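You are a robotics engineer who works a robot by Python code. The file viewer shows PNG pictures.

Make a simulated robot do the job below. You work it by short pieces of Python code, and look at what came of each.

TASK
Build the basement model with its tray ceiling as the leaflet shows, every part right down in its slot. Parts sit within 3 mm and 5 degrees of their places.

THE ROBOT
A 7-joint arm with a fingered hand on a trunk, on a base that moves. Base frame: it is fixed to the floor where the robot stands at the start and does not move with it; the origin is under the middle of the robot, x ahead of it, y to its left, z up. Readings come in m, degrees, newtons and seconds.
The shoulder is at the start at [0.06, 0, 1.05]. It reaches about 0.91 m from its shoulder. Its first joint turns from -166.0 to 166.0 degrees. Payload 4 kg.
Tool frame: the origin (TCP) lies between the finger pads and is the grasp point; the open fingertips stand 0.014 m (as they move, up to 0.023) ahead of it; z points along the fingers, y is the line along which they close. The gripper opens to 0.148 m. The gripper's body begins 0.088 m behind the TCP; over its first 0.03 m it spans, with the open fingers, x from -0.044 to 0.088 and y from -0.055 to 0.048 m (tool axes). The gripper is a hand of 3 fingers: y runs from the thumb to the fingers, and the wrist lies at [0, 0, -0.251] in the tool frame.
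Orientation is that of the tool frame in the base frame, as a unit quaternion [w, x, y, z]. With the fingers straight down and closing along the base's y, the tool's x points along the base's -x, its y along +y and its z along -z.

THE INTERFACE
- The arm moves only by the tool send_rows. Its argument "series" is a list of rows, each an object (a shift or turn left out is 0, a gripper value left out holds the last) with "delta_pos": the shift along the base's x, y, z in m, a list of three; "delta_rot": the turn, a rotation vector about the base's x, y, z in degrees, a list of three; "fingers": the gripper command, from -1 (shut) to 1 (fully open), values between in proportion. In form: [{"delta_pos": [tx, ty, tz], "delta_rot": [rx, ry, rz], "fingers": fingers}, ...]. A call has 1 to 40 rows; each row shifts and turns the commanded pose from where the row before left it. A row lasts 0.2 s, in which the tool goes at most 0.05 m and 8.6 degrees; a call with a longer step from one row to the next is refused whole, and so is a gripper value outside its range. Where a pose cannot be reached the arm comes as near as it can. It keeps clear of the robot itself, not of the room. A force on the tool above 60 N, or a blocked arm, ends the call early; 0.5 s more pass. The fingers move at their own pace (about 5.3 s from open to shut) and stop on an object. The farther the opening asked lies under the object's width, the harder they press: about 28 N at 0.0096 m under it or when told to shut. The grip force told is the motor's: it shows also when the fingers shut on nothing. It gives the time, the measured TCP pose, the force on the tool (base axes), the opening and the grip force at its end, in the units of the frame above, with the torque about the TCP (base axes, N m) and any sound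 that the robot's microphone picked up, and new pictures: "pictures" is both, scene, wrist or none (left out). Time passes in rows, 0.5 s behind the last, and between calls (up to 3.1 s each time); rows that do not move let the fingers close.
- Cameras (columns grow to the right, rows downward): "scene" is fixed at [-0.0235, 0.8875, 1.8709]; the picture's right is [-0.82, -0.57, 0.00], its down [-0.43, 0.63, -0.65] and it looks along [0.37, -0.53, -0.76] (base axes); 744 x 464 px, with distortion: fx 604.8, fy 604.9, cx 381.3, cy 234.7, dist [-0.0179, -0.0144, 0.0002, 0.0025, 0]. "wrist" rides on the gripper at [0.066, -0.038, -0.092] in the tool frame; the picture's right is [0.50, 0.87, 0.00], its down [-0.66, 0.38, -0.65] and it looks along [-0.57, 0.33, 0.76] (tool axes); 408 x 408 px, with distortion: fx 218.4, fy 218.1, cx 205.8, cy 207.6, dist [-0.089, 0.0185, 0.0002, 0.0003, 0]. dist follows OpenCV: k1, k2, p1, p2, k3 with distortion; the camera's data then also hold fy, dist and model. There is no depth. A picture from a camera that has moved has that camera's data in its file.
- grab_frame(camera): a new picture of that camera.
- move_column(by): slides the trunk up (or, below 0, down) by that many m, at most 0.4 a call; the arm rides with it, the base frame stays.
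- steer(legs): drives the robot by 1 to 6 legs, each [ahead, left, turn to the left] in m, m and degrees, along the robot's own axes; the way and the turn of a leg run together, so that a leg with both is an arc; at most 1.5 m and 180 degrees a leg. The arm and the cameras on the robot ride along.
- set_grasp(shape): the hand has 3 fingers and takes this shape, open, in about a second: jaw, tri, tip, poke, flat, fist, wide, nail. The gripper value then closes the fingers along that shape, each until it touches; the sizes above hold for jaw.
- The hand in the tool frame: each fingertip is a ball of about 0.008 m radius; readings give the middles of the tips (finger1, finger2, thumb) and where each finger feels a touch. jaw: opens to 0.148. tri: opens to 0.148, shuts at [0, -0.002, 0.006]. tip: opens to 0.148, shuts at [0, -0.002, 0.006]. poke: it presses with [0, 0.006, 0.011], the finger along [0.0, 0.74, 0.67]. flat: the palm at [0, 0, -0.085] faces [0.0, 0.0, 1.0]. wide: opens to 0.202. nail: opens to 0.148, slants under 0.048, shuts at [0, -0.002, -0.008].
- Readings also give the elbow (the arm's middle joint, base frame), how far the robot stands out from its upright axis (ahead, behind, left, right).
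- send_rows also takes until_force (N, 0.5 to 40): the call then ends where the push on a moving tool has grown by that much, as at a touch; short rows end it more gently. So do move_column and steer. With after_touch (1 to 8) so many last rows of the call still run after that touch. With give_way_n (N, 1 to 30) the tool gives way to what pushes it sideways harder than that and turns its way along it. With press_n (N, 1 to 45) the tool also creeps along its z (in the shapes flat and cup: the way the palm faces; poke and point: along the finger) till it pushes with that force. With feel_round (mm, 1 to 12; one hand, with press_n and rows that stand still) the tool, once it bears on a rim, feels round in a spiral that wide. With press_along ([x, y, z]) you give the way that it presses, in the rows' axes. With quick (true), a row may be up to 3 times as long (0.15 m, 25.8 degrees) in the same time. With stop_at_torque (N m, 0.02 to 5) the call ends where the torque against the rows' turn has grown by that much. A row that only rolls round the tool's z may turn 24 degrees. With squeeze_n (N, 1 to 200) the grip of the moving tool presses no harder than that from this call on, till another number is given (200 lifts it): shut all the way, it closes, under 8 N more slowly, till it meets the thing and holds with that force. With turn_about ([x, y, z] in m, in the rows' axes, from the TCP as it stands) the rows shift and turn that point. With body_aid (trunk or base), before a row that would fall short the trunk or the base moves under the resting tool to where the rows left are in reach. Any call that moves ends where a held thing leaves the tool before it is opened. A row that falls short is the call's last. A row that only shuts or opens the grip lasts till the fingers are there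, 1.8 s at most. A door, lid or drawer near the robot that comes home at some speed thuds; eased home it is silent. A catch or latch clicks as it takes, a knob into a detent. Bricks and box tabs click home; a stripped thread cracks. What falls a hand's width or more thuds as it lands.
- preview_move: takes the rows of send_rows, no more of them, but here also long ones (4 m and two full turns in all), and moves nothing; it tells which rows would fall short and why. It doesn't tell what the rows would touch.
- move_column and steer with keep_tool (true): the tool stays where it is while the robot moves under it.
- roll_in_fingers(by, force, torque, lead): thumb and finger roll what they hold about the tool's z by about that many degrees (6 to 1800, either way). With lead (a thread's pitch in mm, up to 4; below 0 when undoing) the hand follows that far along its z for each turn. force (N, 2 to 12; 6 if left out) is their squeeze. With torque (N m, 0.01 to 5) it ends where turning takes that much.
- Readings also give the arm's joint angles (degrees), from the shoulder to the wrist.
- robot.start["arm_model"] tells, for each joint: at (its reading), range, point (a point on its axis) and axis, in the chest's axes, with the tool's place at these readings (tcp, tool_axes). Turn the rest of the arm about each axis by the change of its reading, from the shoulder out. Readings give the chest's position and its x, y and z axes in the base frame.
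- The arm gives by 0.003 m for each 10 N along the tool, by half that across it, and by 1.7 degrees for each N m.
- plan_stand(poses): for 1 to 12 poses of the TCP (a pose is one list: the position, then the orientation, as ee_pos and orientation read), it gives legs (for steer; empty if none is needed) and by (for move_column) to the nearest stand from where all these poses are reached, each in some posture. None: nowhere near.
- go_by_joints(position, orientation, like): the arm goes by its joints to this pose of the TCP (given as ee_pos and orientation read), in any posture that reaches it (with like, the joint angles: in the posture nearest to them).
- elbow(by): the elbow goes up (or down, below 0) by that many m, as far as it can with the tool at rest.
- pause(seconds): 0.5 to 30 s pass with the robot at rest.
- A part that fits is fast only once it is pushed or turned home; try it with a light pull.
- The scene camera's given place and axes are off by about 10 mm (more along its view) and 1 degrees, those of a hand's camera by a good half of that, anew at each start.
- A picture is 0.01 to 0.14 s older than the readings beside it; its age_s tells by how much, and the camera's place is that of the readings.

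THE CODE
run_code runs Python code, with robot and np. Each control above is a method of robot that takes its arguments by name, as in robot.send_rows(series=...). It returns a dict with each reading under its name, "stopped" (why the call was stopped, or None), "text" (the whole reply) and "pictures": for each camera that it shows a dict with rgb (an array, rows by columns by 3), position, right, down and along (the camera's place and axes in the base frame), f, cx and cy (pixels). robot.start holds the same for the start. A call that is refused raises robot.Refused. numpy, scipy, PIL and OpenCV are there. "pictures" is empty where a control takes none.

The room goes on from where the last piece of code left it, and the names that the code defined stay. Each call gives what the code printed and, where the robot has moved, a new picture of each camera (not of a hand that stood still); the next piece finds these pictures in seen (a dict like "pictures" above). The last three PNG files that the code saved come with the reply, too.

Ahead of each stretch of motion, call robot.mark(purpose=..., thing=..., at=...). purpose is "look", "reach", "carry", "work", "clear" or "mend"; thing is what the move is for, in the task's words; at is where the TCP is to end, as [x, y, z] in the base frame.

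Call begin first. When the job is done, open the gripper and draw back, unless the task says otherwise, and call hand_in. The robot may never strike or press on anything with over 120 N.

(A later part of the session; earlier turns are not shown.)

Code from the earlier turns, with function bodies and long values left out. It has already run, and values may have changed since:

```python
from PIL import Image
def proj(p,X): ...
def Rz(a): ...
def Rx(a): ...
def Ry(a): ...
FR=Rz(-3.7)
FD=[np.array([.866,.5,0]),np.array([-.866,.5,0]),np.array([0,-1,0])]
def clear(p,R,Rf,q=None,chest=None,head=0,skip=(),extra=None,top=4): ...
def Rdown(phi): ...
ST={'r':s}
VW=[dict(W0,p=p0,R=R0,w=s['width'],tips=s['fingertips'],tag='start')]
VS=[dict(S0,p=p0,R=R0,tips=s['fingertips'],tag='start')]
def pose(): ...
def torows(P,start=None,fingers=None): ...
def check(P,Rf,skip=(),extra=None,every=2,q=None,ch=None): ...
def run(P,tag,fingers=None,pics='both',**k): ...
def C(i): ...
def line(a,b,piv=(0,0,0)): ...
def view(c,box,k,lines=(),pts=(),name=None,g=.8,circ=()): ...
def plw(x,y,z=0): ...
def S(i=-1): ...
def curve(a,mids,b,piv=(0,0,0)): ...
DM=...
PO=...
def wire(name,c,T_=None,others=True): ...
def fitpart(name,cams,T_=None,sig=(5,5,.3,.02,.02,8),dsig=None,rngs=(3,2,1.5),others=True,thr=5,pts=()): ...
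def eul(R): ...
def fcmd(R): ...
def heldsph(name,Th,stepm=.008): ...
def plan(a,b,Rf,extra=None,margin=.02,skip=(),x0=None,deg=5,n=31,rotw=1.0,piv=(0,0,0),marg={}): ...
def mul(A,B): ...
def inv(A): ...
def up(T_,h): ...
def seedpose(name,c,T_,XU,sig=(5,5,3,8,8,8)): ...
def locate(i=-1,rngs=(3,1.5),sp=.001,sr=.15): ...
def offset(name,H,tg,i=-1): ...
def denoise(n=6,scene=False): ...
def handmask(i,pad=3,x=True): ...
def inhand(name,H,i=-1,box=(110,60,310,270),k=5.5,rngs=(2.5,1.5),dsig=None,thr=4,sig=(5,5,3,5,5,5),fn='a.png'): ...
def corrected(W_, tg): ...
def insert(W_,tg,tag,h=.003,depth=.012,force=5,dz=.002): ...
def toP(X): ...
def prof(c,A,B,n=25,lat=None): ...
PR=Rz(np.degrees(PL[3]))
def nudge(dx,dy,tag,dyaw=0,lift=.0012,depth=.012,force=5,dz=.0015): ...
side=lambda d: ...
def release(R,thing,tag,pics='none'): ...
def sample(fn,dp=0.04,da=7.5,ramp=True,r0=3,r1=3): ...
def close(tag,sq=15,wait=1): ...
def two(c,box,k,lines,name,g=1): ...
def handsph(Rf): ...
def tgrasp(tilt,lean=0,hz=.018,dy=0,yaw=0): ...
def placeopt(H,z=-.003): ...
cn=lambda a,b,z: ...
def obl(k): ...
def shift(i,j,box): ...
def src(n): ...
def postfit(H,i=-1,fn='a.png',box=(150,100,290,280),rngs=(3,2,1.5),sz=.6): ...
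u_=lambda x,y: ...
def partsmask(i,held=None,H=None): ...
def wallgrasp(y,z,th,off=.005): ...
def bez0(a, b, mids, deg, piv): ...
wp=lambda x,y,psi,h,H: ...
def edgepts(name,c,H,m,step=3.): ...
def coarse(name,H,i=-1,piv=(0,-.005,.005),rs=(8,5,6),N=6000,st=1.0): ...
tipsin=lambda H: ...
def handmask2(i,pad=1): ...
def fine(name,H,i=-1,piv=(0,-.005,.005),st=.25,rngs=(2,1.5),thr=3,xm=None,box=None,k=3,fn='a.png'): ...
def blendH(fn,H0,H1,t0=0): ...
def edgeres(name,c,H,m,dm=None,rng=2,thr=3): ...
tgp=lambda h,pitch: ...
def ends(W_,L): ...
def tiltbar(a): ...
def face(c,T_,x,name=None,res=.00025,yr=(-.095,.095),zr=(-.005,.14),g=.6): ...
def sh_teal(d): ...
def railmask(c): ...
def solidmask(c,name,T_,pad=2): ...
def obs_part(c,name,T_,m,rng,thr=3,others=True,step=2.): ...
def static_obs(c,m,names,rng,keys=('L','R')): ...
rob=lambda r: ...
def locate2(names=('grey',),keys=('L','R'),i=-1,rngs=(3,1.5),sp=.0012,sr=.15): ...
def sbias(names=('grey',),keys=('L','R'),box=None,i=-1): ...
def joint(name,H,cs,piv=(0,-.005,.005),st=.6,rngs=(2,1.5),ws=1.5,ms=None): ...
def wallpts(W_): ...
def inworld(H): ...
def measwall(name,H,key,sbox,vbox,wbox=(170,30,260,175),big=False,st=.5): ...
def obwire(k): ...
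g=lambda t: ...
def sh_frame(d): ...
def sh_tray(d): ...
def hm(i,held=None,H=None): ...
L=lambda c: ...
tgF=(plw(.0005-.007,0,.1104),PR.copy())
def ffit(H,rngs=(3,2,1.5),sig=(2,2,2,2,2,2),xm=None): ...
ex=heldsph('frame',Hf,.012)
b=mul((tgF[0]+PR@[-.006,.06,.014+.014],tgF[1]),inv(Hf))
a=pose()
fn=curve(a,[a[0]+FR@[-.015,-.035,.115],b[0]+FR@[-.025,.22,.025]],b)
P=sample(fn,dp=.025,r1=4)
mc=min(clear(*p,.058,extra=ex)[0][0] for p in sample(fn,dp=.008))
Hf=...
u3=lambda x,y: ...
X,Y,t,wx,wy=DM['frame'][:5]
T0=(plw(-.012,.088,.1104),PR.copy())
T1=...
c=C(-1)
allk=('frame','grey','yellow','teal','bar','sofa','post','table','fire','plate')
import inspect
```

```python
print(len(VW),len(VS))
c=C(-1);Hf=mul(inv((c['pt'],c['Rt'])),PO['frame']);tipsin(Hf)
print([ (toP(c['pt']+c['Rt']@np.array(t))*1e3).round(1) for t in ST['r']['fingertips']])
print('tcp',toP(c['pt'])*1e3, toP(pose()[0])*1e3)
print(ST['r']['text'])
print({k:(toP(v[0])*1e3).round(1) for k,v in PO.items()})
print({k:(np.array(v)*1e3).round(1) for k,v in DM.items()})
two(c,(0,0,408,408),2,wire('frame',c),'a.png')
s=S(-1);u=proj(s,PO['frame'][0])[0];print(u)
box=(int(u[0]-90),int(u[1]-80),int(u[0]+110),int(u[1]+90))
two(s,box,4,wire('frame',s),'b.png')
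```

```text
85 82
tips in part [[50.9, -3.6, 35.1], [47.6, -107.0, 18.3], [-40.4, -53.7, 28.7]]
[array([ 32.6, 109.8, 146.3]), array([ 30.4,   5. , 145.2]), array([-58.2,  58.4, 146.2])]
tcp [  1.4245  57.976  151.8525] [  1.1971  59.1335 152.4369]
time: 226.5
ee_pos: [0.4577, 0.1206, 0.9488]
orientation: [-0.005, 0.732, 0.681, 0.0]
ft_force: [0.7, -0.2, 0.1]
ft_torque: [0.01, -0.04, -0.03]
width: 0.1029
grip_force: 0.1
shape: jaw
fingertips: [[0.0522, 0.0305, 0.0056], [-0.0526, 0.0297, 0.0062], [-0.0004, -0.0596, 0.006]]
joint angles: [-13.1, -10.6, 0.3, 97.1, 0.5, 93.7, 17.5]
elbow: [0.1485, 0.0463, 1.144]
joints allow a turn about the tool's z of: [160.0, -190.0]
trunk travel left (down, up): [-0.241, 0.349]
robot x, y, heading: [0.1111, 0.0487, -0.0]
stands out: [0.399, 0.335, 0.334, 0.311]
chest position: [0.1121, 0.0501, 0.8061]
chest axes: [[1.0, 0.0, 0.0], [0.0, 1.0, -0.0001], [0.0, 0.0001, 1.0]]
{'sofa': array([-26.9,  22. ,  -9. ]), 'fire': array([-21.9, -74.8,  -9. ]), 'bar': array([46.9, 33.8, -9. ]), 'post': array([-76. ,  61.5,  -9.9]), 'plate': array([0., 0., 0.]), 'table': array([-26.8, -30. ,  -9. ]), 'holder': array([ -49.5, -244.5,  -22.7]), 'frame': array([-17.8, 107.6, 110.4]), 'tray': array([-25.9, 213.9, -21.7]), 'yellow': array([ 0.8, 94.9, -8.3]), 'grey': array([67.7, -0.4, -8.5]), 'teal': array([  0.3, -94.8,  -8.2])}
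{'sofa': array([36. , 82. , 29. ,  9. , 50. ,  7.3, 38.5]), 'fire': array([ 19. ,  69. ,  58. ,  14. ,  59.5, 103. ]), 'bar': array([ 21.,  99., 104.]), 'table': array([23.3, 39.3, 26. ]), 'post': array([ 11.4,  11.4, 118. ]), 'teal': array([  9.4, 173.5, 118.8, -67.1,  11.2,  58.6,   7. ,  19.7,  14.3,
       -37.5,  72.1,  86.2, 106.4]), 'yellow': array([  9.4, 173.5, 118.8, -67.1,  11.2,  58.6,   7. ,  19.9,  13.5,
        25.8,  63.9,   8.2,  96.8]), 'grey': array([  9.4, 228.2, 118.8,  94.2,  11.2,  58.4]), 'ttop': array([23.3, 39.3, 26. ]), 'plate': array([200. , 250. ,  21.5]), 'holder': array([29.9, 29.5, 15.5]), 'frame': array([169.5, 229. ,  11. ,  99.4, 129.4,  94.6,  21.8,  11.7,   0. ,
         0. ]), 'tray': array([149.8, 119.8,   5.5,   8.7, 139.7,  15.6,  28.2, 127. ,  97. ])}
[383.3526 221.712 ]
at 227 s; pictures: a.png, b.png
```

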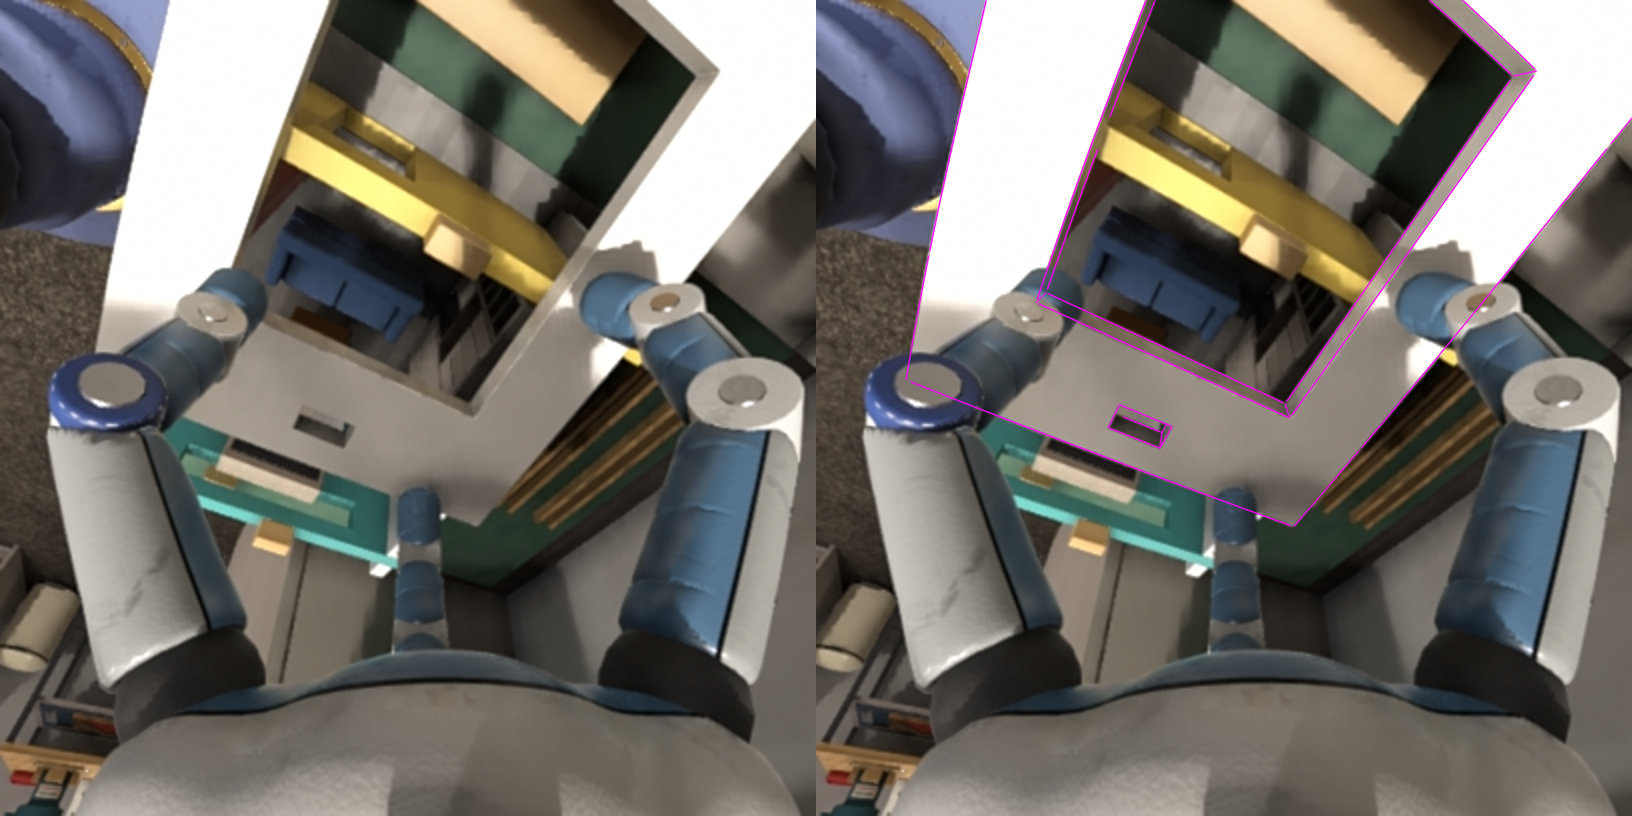

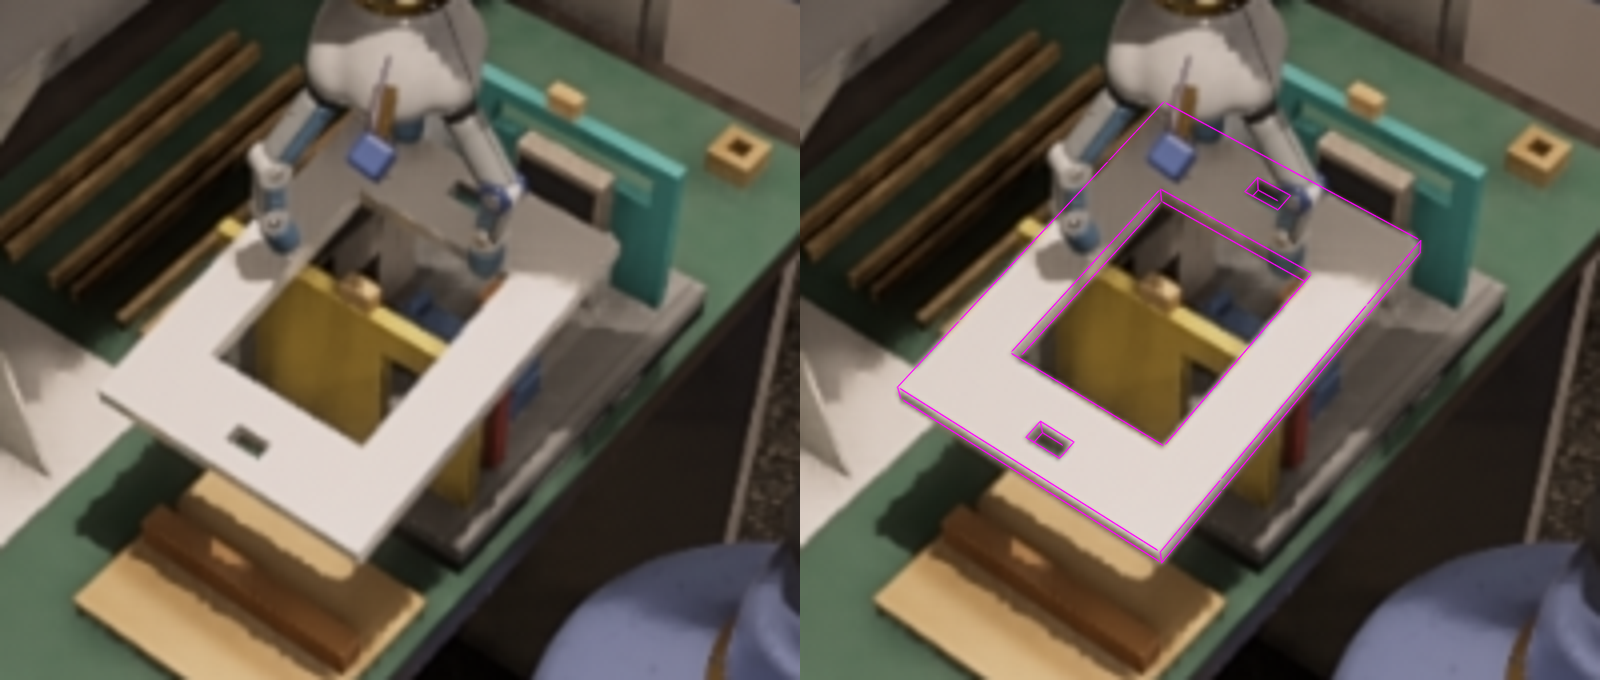

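```python
for i,v in enumerate(VW):
    print(i,v['tag'],round(v['w']*1e3,1),(np.array(v['tips'])*1e3).round(1).tolist())
```

```text
0 start 147.9 [[71.4, 40.1, 5.9], [-70.8, 41.1, 6.6], [0.6, -81.9, 6.4]]
1 turn1 147.9 [[71.4, 40.1, 5.9], [-70.8, 41.1, 6.6], [0.6, -81.9, 6.4]]
2 col 147.9 [[71.4, 40.1, 5.9], [-70.8, 41.1, 6.6], [0.6, -81.9, 6.4]]
3 steer 147.9 [[71.4, 40.1, 5.9], [-70.8, 41.1, 6.6], [0.6, -81.9, 6.4]]
4 La 147.9 [[71.4, 40.1, 5.9], [-70.8, 41.1, 6.6], [0.6, -81.9, 6.4]]
5 Lb 147.9 [[71.4, 40.1, 5.9], [-70.8, 41.1, 6.6], [0.6, -81.9, 6.4]]
6 way1 89.6 [[45.1, 26.7, 5.9], [-45.1, 26.2, 6.1], [0.7, -53.8, 6.1]]
7 V 45.5 [[26.3, 15.5, 6.0], [-25.9, 16.3, 6.6], [0.2, -30.7, 5.9]]
8 gfire 17.4 [[6.0, 5.6, 3.1], [-6.0, 6.1, 2.7], [0.5, -18.4, 5.1]]
9 lfire 16.4 [[6.6, 4.5, 3.3], [-7.0, 4.5, 4.0], [-0.1, -18.9, 6.4]]
10 hfire 17.3 [[6.5, 5.1, 3.1], [-7.0, 4.5, 4.0], [-0.6, -20.3, 5.7]]
11 ifire 17.2 [[7.0, 3.5, 3.1], [-7.0, 4.5, 4.0], [-0.6, -20.3, 5.7]]
12 ifire2 17.0 [[7.0, 3.5, 3.1], [-7.0, 4.5, 4.0], [-0.6, -20.3, 5.7]]
13 atbar 54.1 [[28.9, 16.7, 6.0], [-29.9, 16.7, 5.9], [0.1, -35.3, 6.5]]
14 gbar 24.0 [[9.7, 6.0, 0.7], [-2.0, 6.9, 3.7], [-0.2, -26.1, 4.8]]
15 lbar 23.6 [[8.6, 6.5, 2.0], [-2.0, 6.9, 3.7], [-0.2, -26.1, 4.8]]
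16 hbar 22.6 [[8.6, 6.5, 2.0], [-1.8, 5.7, 4.1], [-0.2, -26.1, 4.8]]
17 hbar2 22.5 [[8.1, 6.2, 2.1], [-1.8, 5.7, 4.1], [-0.2, -26.1, 4.8]]
18 ibar 22.3 [[8.1, 6.2, 2.1], [-2.8, 6.6, 5.2], [-0.2, -26.1, 4.8]]
19 Vt 46.8 [[26.9, 16.3, 5.3], [-27.4, 15.6, 5.9], [-0.4, -31.4, 6.3]]
20 att 46.8 [[26.9, 16.3, 5.3], [-27.4, 15.6, 5.9], [-0.4, -31.4, 6.3]]
21 gtable 33.4 [[20.0, 13.8, 5.4], [-18.5, 11.9, 3.7], [0.6, -24.3, 5.9]]
22 ltable 29.5 [[18.3, 10.2, 5.0], [-19.8, 11.4, 5.0], [-0.4, -20.5, 4.9]]
23 sett 30.2 [[18.1, 8.7, 4.2], [-19.7, 11.6, 5.1], [-0.4, -20.5, 4.9]]
24 open 62.5 [[33.3, 19.1, 6.0], [-34.3, 18.5, 4.7], [0.0, -38.3, 6.7]]
25 att2 62.6 [[33.3, 19.1, 6.0], [-33.4, 19.8, 5.2], [0.0, -38.3, 6.7]]
26 gtable2 43.9 [[25.1, 11.5, 4.8], [-25.3, 11.6, 5.4], [0.5, -23.3, 2.5]]
27 ltable 43.9 [[25.1, 11.5, 4.8], [-25.3, 11.6, 5.4], [-0.2, -23.5, 3.1]]
28 htable 43.7 [[25.1, 11.5, 4.8], [-25.3, 11.6, 5.4], [-0.2, -23.5, 3.1]]
29 itable 43.9 [[24.3, 9.7, 4.0], [-25.5, 10.9, 3.8], [-0.2, -23.5, 3.1]]
30 rtable 58.3 [[31.5, 19.0, 5.1], [-31.1, 19.1, 6.0], [-0.6, -36.7, 5.8]]
31 up 57.1 [[31.3, 19.2, 5.9], [-32.8, 18.6, 5.2], [-0.6, -36.7, 5.8]]
32 Vs 34.9 [[21.2, 13.2, 5.9], [-23.7, 13.2, 6.7], [0.0, -26.1, 6.0]]
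33 ats 34.9 [[21.2, 13.2, 5.9], [-23.7, 13.2, 6.7], [0.0, -26.1, 6.0]]
34 gsofa 10.3 [[6.3, 5.2, 4.8], [-5.9, 4.9, 5.0], [0.1, -16.0, 5.9]]
35 lsofa 10.2 [[6.5, 3.5, 4.6], [-7.3, 4.4, 4.4], [0.1, -17.1, 5.4]]
36 hsofa 10.6 [[5.5, 3.4, 5.5], [-6.1, 4.2, 4.0], [0.1, -17.1, 5.4]]
37 isofa 10.7 [[5.5, 3.4, 5.5], [-6.1, 4.2, 4.0], [0.1, -17.1, 5.4]]
38 isofa2 10.7 [[5.5, 3.4, 5.5], [-6.1, 4.2, 4.0], [0.1, -17.1, 5.4]]
39 Vp 36.0 [[22.6, 12.5, 5.7], [-21.7, 13.0, 5.9], [0.1, -26.7, 6.3]]
40 down post 36.0 [[22.6, 12.5, 5.7], [-21.7, 13.0, 5.9], [0.1, -26.7, 6.3]]
41 grip post 11.0 [[11.0, 7.1, 4.6], [-11.2, 5.9, 4.8], [0.3, -11.1, 4.7]]
42 carry post 11.5 [[10.5, 7.5, 5.2], [-10.5, 6.7, 5.3], [0.0, -10.2, 4.3]]
43 lower post 11.0 [[10.5, 7.5, 5.2], [-10.5, 6.7, 5.3], [0.0, -10.2, 4.3]]
44 insert post 10.4 [[10.5, 7.5, 5.2], [-10.5, 6.7, 5.3], [0.0, -10.2, 4.3]]
45 nudge post 11.5 [[10.5, 7.5, 5.2], [-10.5, 6.7, 5.3], [0.0, -10.2, 4.3]]
46 release post 39.7 [[23.0, 14.3, 6.5], [-23.7, 14.3, 5.8], [0.0, -28.6, 5.9]]
47 to grey 39.9 [[23.0, 14.3, 6.5], [-23.7, 14.3, 5.8], [0.0, -28.6, 5.9]]
48 astride grey 34.7 [[21.6, 11.5, 4.9], [-21.9, 11.9, 5.8], [0.3, -25.5, 6.2]]
49 grip grey 13.6 [[5.0, 5.9, 4.1], [-9.0, 6.0, 3.2], [0.0, -15.3, 5.5]]
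50 lift grey 13.2 [[5.2, 5.4, 5.2], [-9.0, 5.1, 2.7], [-0.1, -16.0, 5.7]]
51 carry grey 1 14.4 [[5.1, 4.2, 4.0], [-8.6, 3.8, 2.4], [0.0, -16.1, 5.4]]
52 carry grey 2 14.5 [[5.1, 4.2, 4.0], [-8.5, 4.3, 3.1], [0.0, -16.1, 5.4]]
53 over slot 14.5 [[5.1, 4.2, 4.0], [-8.5, 4.3, 3.1], [0.0, -16.1, 5.4]]
54 insert grey 14.6 [[5.1, 4.2, 4.0], [-10.1, 3.9, 2.8], [0.0, -16.1, 5.4]]
55 ease grey 14.7 [[5.1, 4.2, 4.0], [-10.1, 3.9, 2.8], [0.0, -16.1, 5.4]]
56 release grey 40.1 [[21.1, 11.6, 5.9], [-21.5, 11.7, 5.9], [0.5, -30.8, 6.3]]
57 right bar 33.5 [[21.1, 11.6, 5.9], [-21.5, 11.7, 5.9], [0.0, -24.2, 5.9]]
58 to teal 33.5 [[21.1, 11.6, 5.9], [-21.5, 11.7, 5.9], [0.0, -24.2, 5.9]]
59 astride teal 33.5 [[21.1, 11.6, 5.9], [-21.5, 11.7, 5.9], [0.0, -24.2, 5.9]]
60 grip teal 11.4 [[7.0, 5.0, 4.1], [-4.4, 5.5, 5.2], [-0.2, -16.2, 6.3]]
61 lift teal 11.4 [[7.0, 5.0, 4.1], [-4.4, 5.5, 5.2], [-0.2, -16.2, 6.3]]
62 carry teal 11.2 [[7.0, 5.0, 4.1], [-4.4, 5.5, 5.2], [-0.6, -17.6, 6.4]]
63 over notch 11.2 [[7.0, 5.0, 4.1], [-4.4, 5.5, 5.2], [-0.6, -17.6, 6.4]]
64 into notch 11.6 [[7.0, 5.0, 4.1], [-4.4, 5.5, 5.2], [-0.2, -16.6, 6.4]]
65 through lap 11.6 [[7.0, 5.0, 4.1], [-4.4, 5.5, 5.2], [-0.2, -16.6, 6.4]]
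66 into slot R 11.6 [[7.0, 5.0, 4.1], [-4.4, 5.5, 5.2], [-0.2, -16.6, 6.4]]
67 release teal 37.2 [[21.6, 12.6, 5.7], [-22.3, 13.3, 6.1], [0.4, -26.1, 5.8]]
68 to yellow 37.1 [[21.6, 12.6, 5.7], [-22.3, 13.3, 6.1], [0.4, -26.1, 5.8]]
69 astride yellow 37.1 [[21.6, 12.6, 5.7], [-22.3, 13.3, 6.1], [0.4, -26.1, 5.8]]
70 grip yellow 14.1 [[6.3, 4.2, 4.4], [-5.4, 4.7, 3.8], [-0.3, -15.5, 5.1]]
71 lift yellow 12.7 [[5.7, 5.0, 4.9], [-5.4, 4.7, 3.8], [0.9, -16.2, 6.1]]
72 carry yellow 12.7 [[5.7, 5.0, 4.9], [-5.4, 4.7, 3.8], [0.9, -16.2, 6.1]]
73 over notch L 12.7 [[5.7, 5.0, 4.9], [-5.4, 4.7, 3.8], [0.9, -16.2, 6.1]]
74 into notch L 12.7 [[5.7, 5.0, 4.9], [-5.4, 4.7, 3.8], [0.9, -16.2, 6.1]]
75 through lap L 12.7 [[5.7, 5.0, 4.9], [-5.4, 4.7, 3.8], [0.9, -16.2, 6.1]]
76 into slot L 12.7 [[5.7, 5.0, 4.9], [-5.4, 4.7, 3.8], [0.9, -16.2, 6.1]]
77 off yellow 77.7 [[39.1, 23.1, 6.4], [-40.2, 22.5, 6.1], [0.3, -46.5, 6.9]]
78 over frame 77.8 [[39.9, 24.4, 6.2], [-40.3, 23.4, 5.7], [0.3, -46.5, 6.9]]
79 into window 77.8 [[39.9, 24.4, 6.2], [-40.3, 23.4, 5.7], [0.3, -46.5, 6.9]]
80 feel mat 77.8 [[39.9, 24.4, 6.2], [-40.3, 23.4, 5.7], [0.3, -46.5, 6.9]]
81 spread in frame 100.4 [[50.4, 28.3, 6.3], [-52.8, 27.8, 5.8], [-0.3, -55.0, 6.3]]
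82 lift frame 103.2 [[52.4, 26.8, 5.3], [-50.3, 27.1, 5.9], [-0.1, -56.6, 5.6]]
83 carry frame 0 103.7 [[51.0, 28.1, 6.1], [-51.4, 28.5, 6.0], [-0.7, -55.0, 5.2]]
84 carry frame 1 102.9 [[52.2, 30.5, 5.6], [-52.6, 29.7, 6.2], [-0.4, -59.6, 6.0]]
at 227 s; pictures: none, as the robot has not moved
```

```python
def tipsP(T_,R):
    return np.array([toP(T_[0]+T_[1]@(FD[k]*R+[0,0,.006]))*1e3 for k in range(3)])
c=C(-1);bias=c['pt']-pose()[0];print('bias',bias@PR*1e3)
Rh=PR@Ry(-13)@Rdown(90)
print(Ry(-13))
Rr=.038
th=plw(-.0178+.008,.0575,.1195)   # thumb tip goal
A1=(th-Rh@(FD[2]*Rr+[0,0,.006])-bias,Rh)
P=sample(line(pose(),A1,piv=(-.042,.024,.006)),dp=.003,da=1.6)
print(len(P))
for i,T_ in enumerate(P):
    Tb=(T_[0]+bias,T_[1]);Rn=max(Rr,.060-.014*.2*(i+1))
    print(i,round(Rn,3),tipsP(Tb,Rn).round(1).tolist(),'| f2 slow',tipsP(Tb,.06)[1].round(1),'fast',tipsP(Tb,Rr)[1].round(1),'th slow',tipsP(Tb,.06)[2].round(1))
q=check(P,Rr,every=3)
A2=(A1[0]+PR@[.014,-.0722,0],Rh)
P2=sample(line(A1,A2),dp=.008);check(P2,Rr,every=3,q=q)
print(robot.preview_move(series=torows(P+P2))['text'])
```

```text
bias [ 0.2274 -1.1576 -0.5843]
[[ 0.9744 -0.     -0.225 ]
 [ 0.      1.     -0.    ]
 [ 0.225   0.      0.9744]]
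12
0 0.057 [[31.5, 107.2, 145.6], [30.2, 8.1, 144.9], [-55.0, 58.8, 145.2]] | f2 slow [ 31.5   5.6 144.9] fast [ 20.8  24.8 145. ] th slow [-57.8  58.8 145.2]
1 0.054 [[31.7, 104.7, 144.8], [30.6, 10.5, 144.2], [-50.4, 58.6, 143.1]] | f2 slow [ 33.3   5.6 144.2] fast [ 22.5  24.8 144.1] th slow [-56.   58.7 143. ]
2 0.052 [[32.8, 102.3, 143.5], [31.8, 12.9, 143.0], [-45.0, 58.5, 140.1]] | f2 slow [ 35.9   5.6 143.1] fast [ 25.2  24.8 142.8] th slow [-53.4  58.6 139.8]
3 0.049 [[33.9, 99.9, 142.2], [33.1, 15.4, 141.8], [-39.6, 58.3, 137.3]] | f2 slow [ 38.6   5.6 142.1] fast [ 27.8  24.8 141.5] th slow [-50.8  58.4 136.6]
4 0.046 [[34.9, 97.5, 140.8], [34.3, 17.8, 140.5], [-34.1, 58.2, 134.6]] | f2 slow [ 41.2   5.6 141. ] fast [ 30.4  24.7 140.2] th slow [-48.1  58.3 133.4]
5 0.043 [[36.0, 95.0, 139.4], [35.5, 20.2, 139.1], [-28.7, 58.1, 132.1]] | f2 slow [ 43.7   5.6 140. ] fast [ 32.9  24.7 138.8] th slow [-45.4  58.2 130.2]
6 0.04 [[37.1, 92.6, 137.9], [36.7, 22.6, 137.7], [-23.2, 57.9, 129.7]] | f2 slow [ 46.3   5.6 138.9] fast [ 35.5  24.7 137.5] th slow [-42.6  58.  127. ]
7 0.038 [[38.3, 90.5, 136.4], [38.1, 24.7, 136.2], [-18.1, 57.8, 127.3]] | f2 slow [ 48.9   5.6 137.9] fast [ 38.1  24.7 136.2] th slow [-39.8  57.9 123.9]
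8 0.038 [[40.8, 90.5, 135.0], [40.6, 24.6, 134.9], [-15.3, 57.7, 124.7]] | f2 slow [ 51.4   5.6 136.9] fast [ 40.6  24.6 134.9] th slow [-37.   57.8 120.8]
9 0.038 [[43.3, 90.4, 133.7], [43.2, 24.6, 133.6], [-12.6, 57.6, 122.1]] | f2 slow [ 53.9   5.6 135.8] fast [ 43.2  24.6 133.6] th slow [-34.1  57.6 117.6]
10 0.038 [[44.9, 90.4, 132.8], [44.9, 24.6, 132.8], [-10.7, 57.5, 120.4]] | f2 slow [ 55.6   5.5 135.1] fast [ 44.9  24.6 132.8] th slow [-32.2  57.5 115.6]
11 0.038 [[45.7, 90.4, 132.3], [45.7, 24.6, 132.3], [-9.8, 57.5, 119.5]] | f2 slow [ 56.5   5.5 134.8] fast [ 45.7  24.6 132.3] th slow [-31.2  57.5 114.6]
0 [0.459 0.121 0.948] [-13. -11.   0.  97.   0.  93.  18.] 0.0 [(0.0187, 'fore', 'cab'), (0.0187, 'wrist', 'cab'), (0.0203, 'tip', 'yellow#3')]
3 [0.465 0.12  0.943] [-13. -12.   1. 100.  -1.  89.  18.] 0.0 [(0.0226, 'tip', 'yellow#3'), (0.0239, 'tip', 'yellow#2'), (0.0289, 'fore', 'cab')]
6 [0.472 0.119 0.938] [-13. -14.   1. 103.  -2.  84.  18.] 0.0 [(0.0198, 'tip', 'yellow#2'), (0.0242, 'tip', 'yellow#3'), (0.0292, 'tip', 'yellow#5')]
9 [0.48  0.119 0.933] [-13. -16.   2. 106.  -3.  79.  19.] 0.0 [(0.0157, 'tip', 'yellow#2'), (0.0226, 'tip', 'yellow#1'), (0.0232, 'tip', 'grey#1')]
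11 [0.482 0.119 0.931] [-13. -16.   2. 107.  -4.  78.  19.] 0.0 [(0.0144, 'tip', 'yellow#2'), (0.02, 'tip', 'yellow#1'), (0.0206, 'tip', 'grey#1')]
0 [0.482 0.116 0.931] [-13. -16.   2. 107.  -4.  77.  18.] 0.0 [(0.0144, 'tip', 'yellow#2'), (0.0197, 'tip', 'yellow#1'), (0.0203, 'tip', 'grey#1')]
3 [0.485 0.097 0.931] [-12. -17.  -1. 107.  -4.  77.  15.] 0.0 [(0.0182, 'tip', 'grey#1'), (0.0222, 'tip', 'yellow#2'), (0.0248, 'tip', 'yellow#1')]
6 [0.488 0.075 0.931] [-11. -17.  -4. 107.  -4.  77.  11.] 0.0 [(0.0164, 'tip', 'grey#1'), (0.0299, 'tip', 'bar#0'), (0.0342, 'fing', 'grey#1')]
9 [0.491 0.053 0.931] [-10. -17.  -7. 107.  -4.  77.   8.] 0.0 [(0.0151, 'tip', 'grey#1'), (0.0299, 'tip', 'bar#0'), (0.0338, 'fing', 'grey#1')]
11 [0.492 0.046 0.931] [-10. -17.  -8. 107.  -4.  77.   6.] 0.0 [(0.0149, 'tip', 'grey#1'), (0.03, 'tip', 'bar#0'), (0.0338, 'fing', 'grey#1')]
every row is in reach
fingertips at the last pose, as now bent (base frame): [[0.525, 0.095, 0.931], [0.519, -0.01, 0.931], [0.434, 0.048, 0.911]]
at 227 s; pictures: scene, wrist
```

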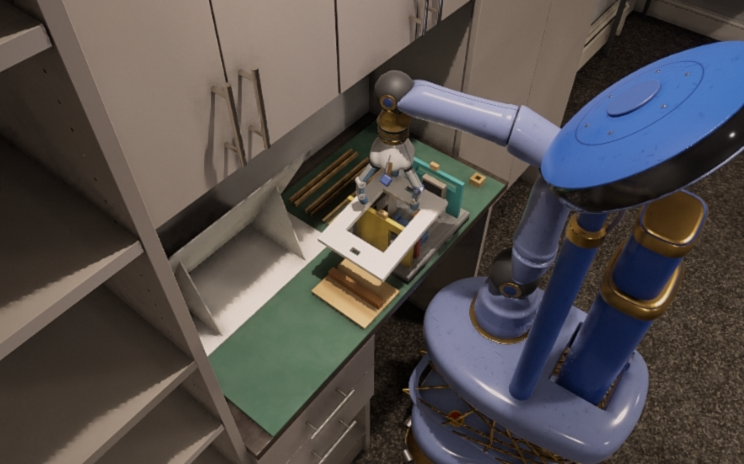

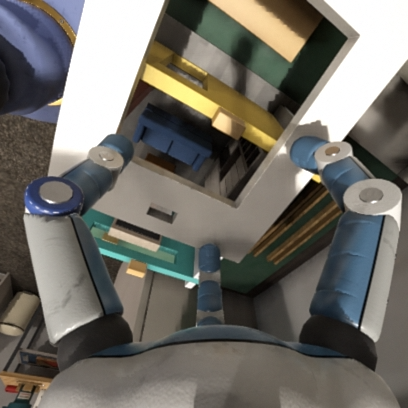

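```python
Rh=PR@Ry(-14)@Rdown(90)
A1=(th-Rh@(FD[2]*Rr+[0,0,.006])-bias,Rh)
P=sample(line(pose(),A1,piv=(-.042,.024,.006)),dp=.003,da=1.7)
print(tipsP((A1[0]+bias,Rh),Rr).round(1))
robot.mark(purpose='mend',thing='ceiling frame',at=A1[0].tolist())
r=run(P,'level frame',fingers=fcmd(Rr),until_force=4)
denoise(4,True)
c=C(-1)
T0=(plw(-.0178,.1076,.1104),PR@Rz(.6)@Rx(-2))
T1,_=fitpart('frame',[(c,handmask2(len(VW)-1,2))],T0,sig=(5,5,.5,3,2,5),rngs=(6,4,2,1.5))
print(toP(T1[0])*1e3,eul(PR.T@T1[1]))
two(c,(0,0,408,408),2,wire('frame',c,T1),'a.png')
```

```text
[[ 45.5  90.4 133.3]
 [ 45.5  24.6 133.3]
 [ -9.8  57.5 119.5]]
| level frame W85 S82 time: 229.2; ee_pos: [0.4813, 0.1174, 0.9331]; orientation: [0.088, 0.722, 0.681, 0.084]; ft_force: [0.4, -0.5, 0.1]; ft_torque: [0.05, 0.02, -0.01]; width: 0.0597; grip_force: 0.1; fingertips: [[0.0333, 0.0183, 0.0066], [-0.033, 0.0194, 0.006], [-0.0004, -0.038, 0.0063]]; joint angles: [-13.1, -17.4, 2.1, 107.2, -3.8, 76.8, 19.0]; joints allow a turn about the tool's z of: [160.0, -250.0]
frame d [-0.89  1.3   1.38 -0.6  -0.05 -0.17] sd [0.02 0.06 0.04 0.03 0.04 0.03] n [(527, np.float64(0.09))] dims 
[-18.7611 108.8457 111.7758] [-2.6  -0.08  0.43]
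at 229 s; pictures: scene, wrist, a.png
```

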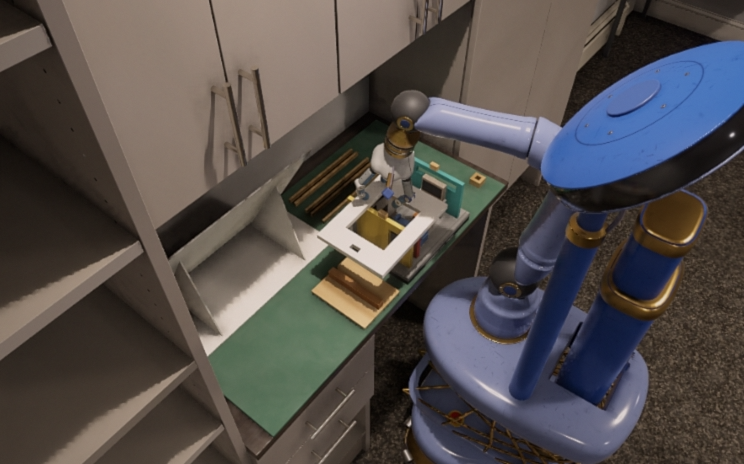

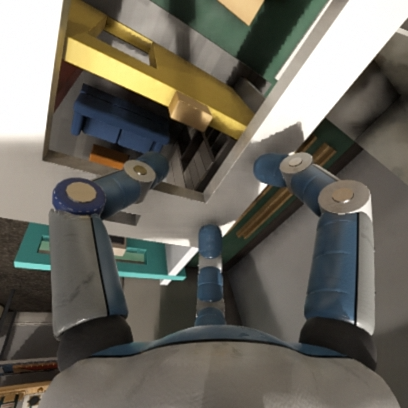

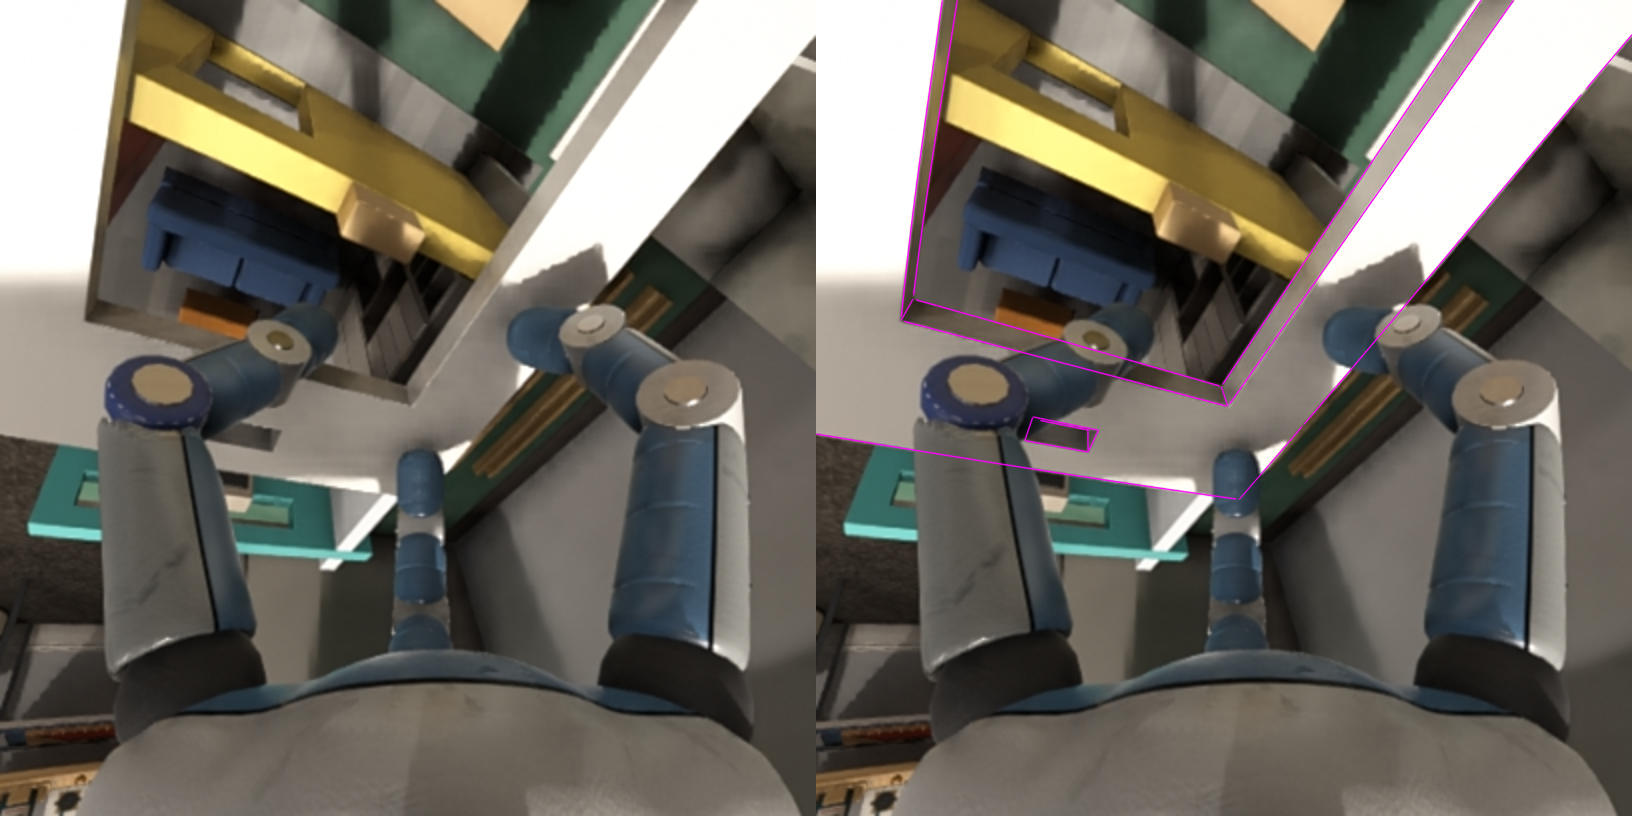

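```python
PO['frame']=T1
def meas(names=('grey','teal','yellow','sofa'),rngs=(3,2,1.5),sig=(5,5,2,3,2,5),img=True):
    locate2(names,())
    c=C(-1)
    T1,_=fitpart('frame',[(c,handmask2(len(VW)-1,2))],PO['frame'],sig=sig,rngs=rngs);PO['frame']=T1
    print('frame at',(toP(T1[0])*1e3).round(2),eul(PR.T@T1[1]),'tcp',(toP(c['pt'])*1e3).round(2),'bias',((c['pt']-pose()[0])@PR*1e3).round(2))
    tipsin(mul(inv((c['pt'],c['Rt'])),T1))
    if img: two(c,(0,0,408,408),2,sum([wire(n,c) for n in ('frame','yellow','teal','grey','post')],[]),'a.png')
meas()
```

```text
locate2 85 630 0.31 [ 1.22 -1.31 -0.94] [-0.1   0.02 -0.02] sd [0.04 0.03 0.08]
frame d [-0.18  1.27  1.72 -0.08  1.02 -0.16] sd [0.03 0.08 0.05 0.04 0.06 0.04] n [(461, np.float64(0.22))] dims 
frame at [-19.02 110.11 113.5 ] [-2.73  0.94  0.27] tcp [ 25.87  56.99 135.24] bias [ 0.93 -0.32 -1.5 ]
tips in part [[63.8, -21.1, 19.8], [64.4, -87.3, 17.5], [9.2, -53.8, 4.0]]
at 229 s; pictures: a.png
```

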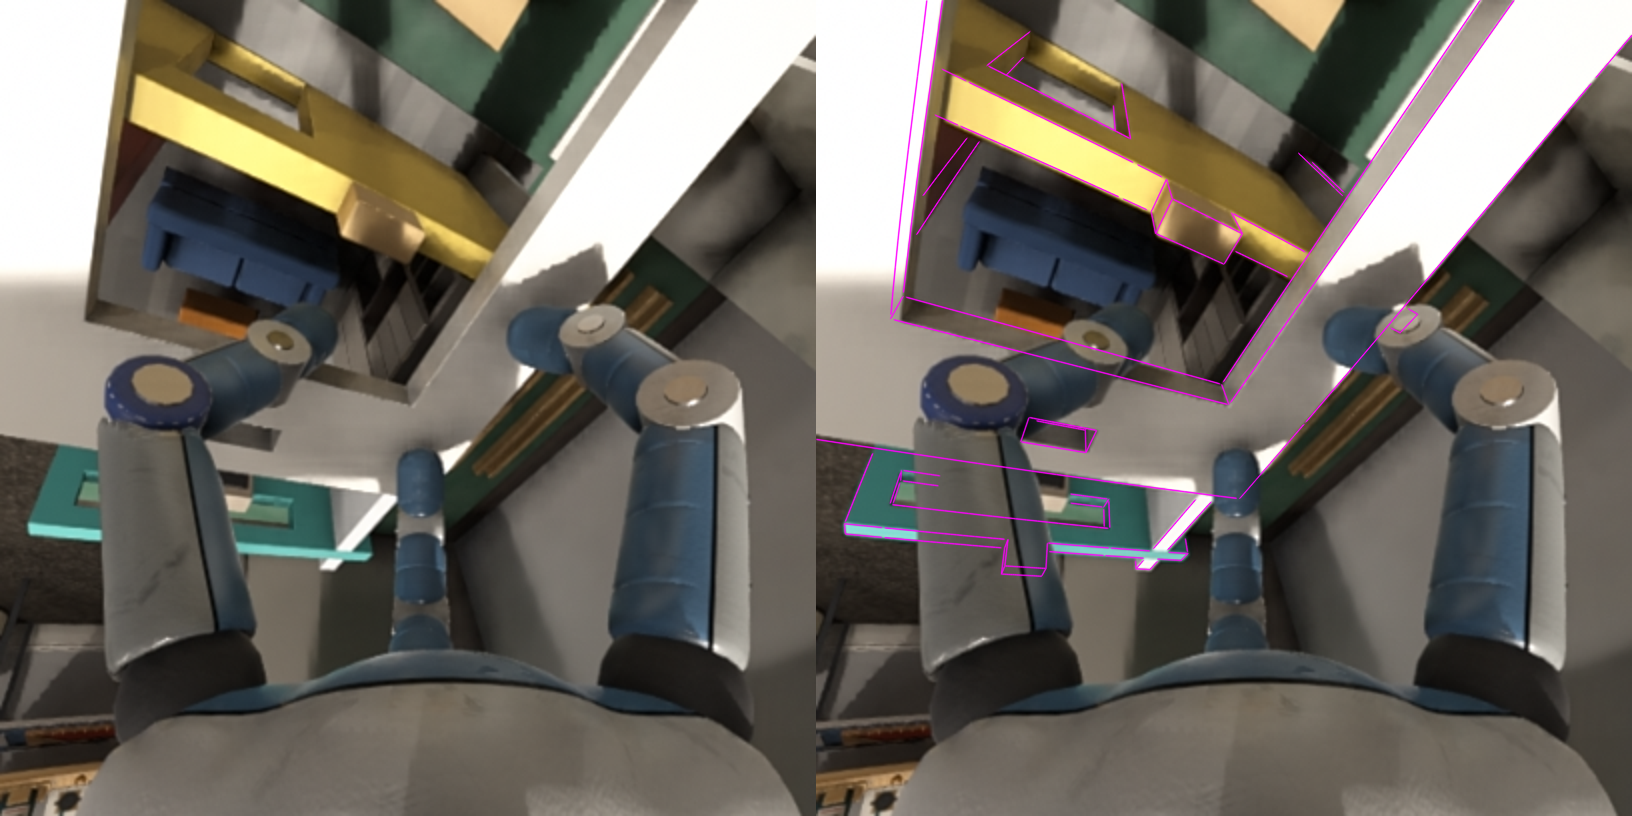

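```python
def meas(T0=None,names=('grey','teal','yellow','sofa'),rngs=(6,4,2,1.5),sig=(5,5,2,3,2,5),img=True):
    c=C(-1);m=handmask2(len(VW)-1,2)
    T1,_=fitpart('frame',[(c,m)],T0 or PO['frame'],sig=sig,rngs=rngs);PO['frame']=T1
    H=mul(inv((c['pt'],c['Rt'])),T1)
    locate2(names,());c=C(-1);T1=PO['frame']=inworld(H)
    print('frame at',(toP(T1[0])*1e3).round(2),eul(PR.T@T1[1]),'tcp',(toP(c['pt'])*1e3).round(2),'bias',((c['pt']-pose()[0])@PR*1e3).round(2))
    tipsin(H)
    if img: two(c,(0,0,408,408),2,sum([wire(n,c) for n in ('frame','yellow','teal','grey','post')],[]),'a.png')
    return H
a=pose();A2=(a[0]+PR@[.014,-.0703,.001],a[1])
P2=sample(line(a,A2),dp=.005)
robot.mark(purpose='mend',thing='ceiling frame',at=A2[0].tolist())
r=run(P2,'drag frame',until_force=4)
denoise(4,True)
H=meas((plw(-.005,.042,.1104),PR@Rz(1.5)),sig=(5,5,1,.3,.3,5))
```

```text
| drag frame W86 S83 time: 233.0; ee_pos: [0.4919, 0.047, 0.9331]; orientation: [0.088, 0.722, 0.681, 0.084]; ft_force: [-1.0, 0.5, -0.3]; ft_torque: [-0.03, 0.01, -0.06]; width: 0.0604; grip_force: 0.1; fingertips: [[0.0333, 0.0183, 0.0066], [-0.033, 0.0194, 0.006], [-0.0004, -0.038, 0.0063]]; touch: [-, -, [-0.0067, -0.0379, 0.0072]]; joint angles: [-10.0, -17.5, -7.2, 107.0, -3.6, 76.3, 6.7]; joints allow a turn about the tool's z of: [180.0, -240.0]
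frame d [-3.56  4.16  0.98  0.09  0.    1.83] sd [0.02 0.05 0.04 0.04 0.04 0.03] n [(451, np.float64(0.1))] dims 
locate2 86 271 0.44 [0.63 0.25 0.52] [-0.32 -0.14  0.25] sd [0.12 0.07 0.07]
frame at [ -8.37  45.88 111.46] [-0.23 -0.13  3.58] tcp [ 39.77 -11.07 137.2 ] bias [0.13 1.28 0.46]
tips in part [[65.8, -27.8, 23.5], [62.9, -94.0, 24.2], [9.2, -58.3, 10.1]]
at 233 s; pictures: scene, wrist, a.png
```

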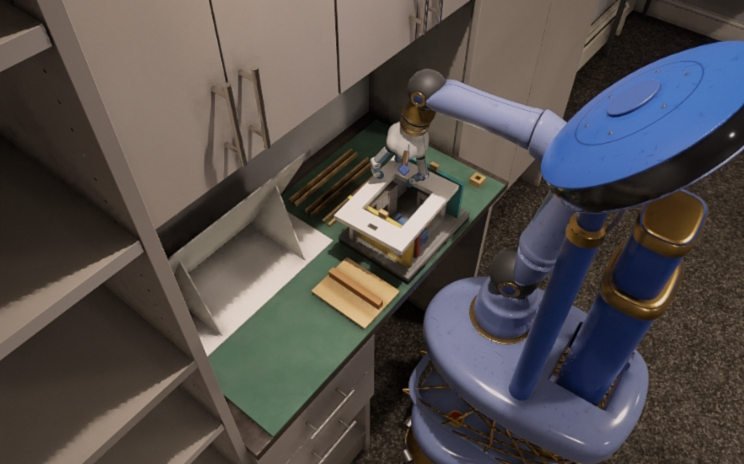

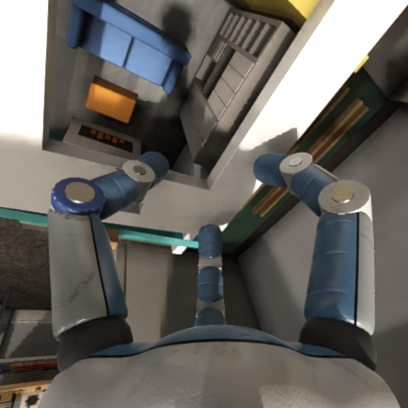

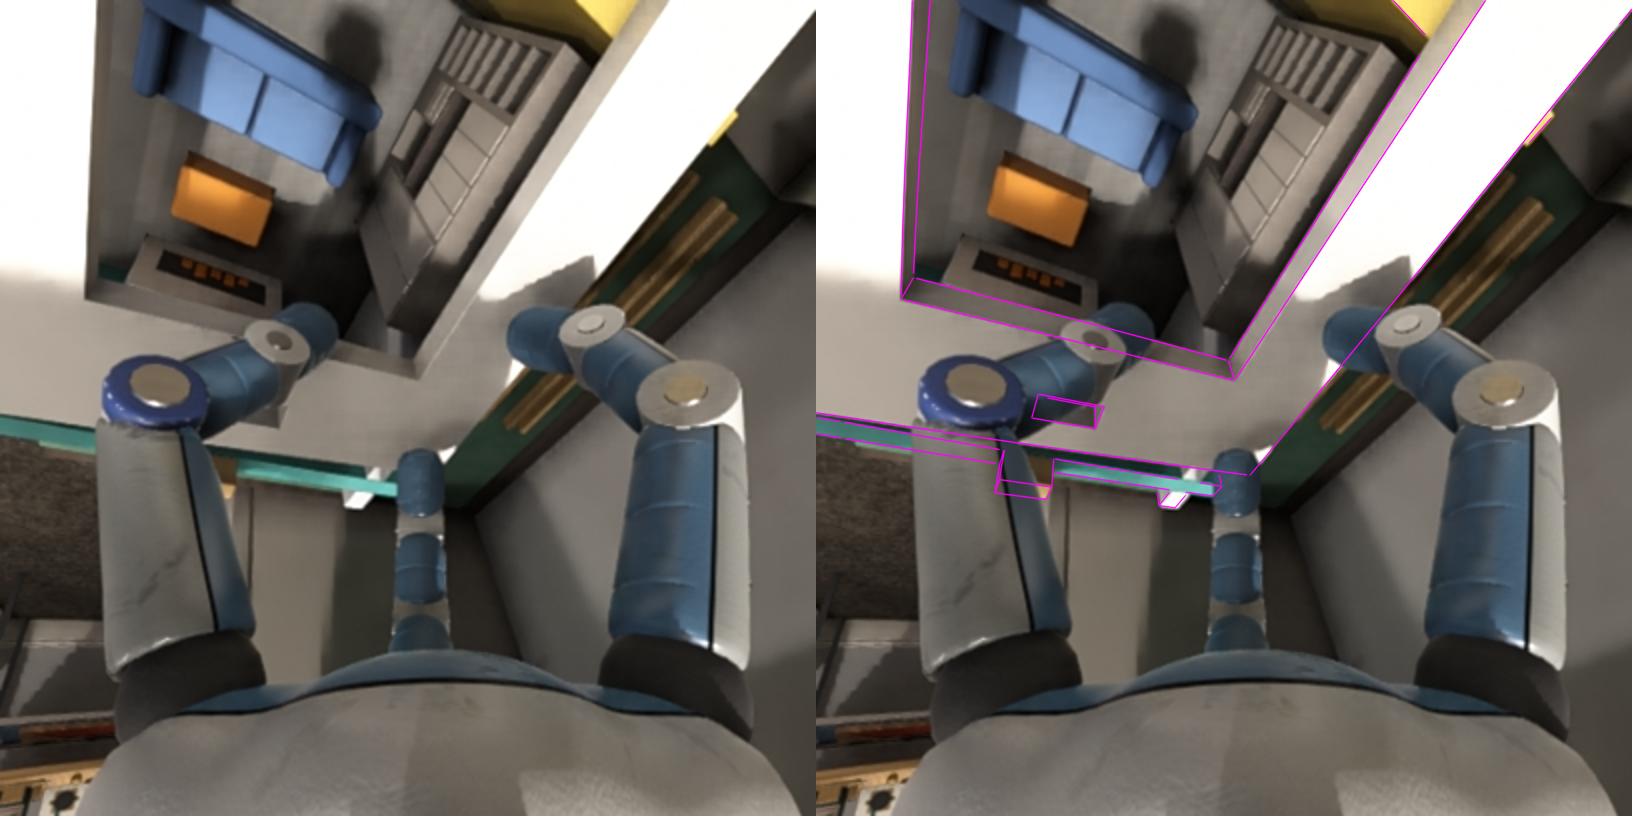

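```python
s=S(-1);u=proj(s,plw(-.04,.07,.05))[0];print(u)
box=(int(u[0]-70),int(u[1]-50),int(u[0]+50),int(u[1]+45))
L=sum([wire(n,s) for n in ('frame','yellow','teal','grey','post')],[])
idx=[i for i,v in enumerate(VS) if v['tag']=='over frame'][0]
Image.fromarray(np.hstack([view(S(idx),box,5),view(s,box,5),view(s,box,5,L)])).save('a.png')
print(eul(PR.T@PO['post'][1]))
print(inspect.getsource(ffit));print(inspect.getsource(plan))
```

```text
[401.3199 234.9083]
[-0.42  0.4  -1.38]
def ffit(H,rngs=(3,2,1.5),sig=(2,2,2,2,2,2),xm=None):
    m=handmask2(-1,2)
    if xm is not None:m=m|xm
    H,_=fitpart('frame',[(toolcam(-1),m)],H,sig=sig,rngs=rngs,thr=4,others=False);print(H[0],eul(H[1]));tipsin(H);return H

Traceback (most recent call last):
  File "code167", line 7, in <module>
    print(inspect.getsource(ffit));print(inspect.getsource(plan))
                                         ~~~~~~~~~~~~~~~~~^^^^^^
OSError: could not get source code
at 233 s; pictures: a.png
```

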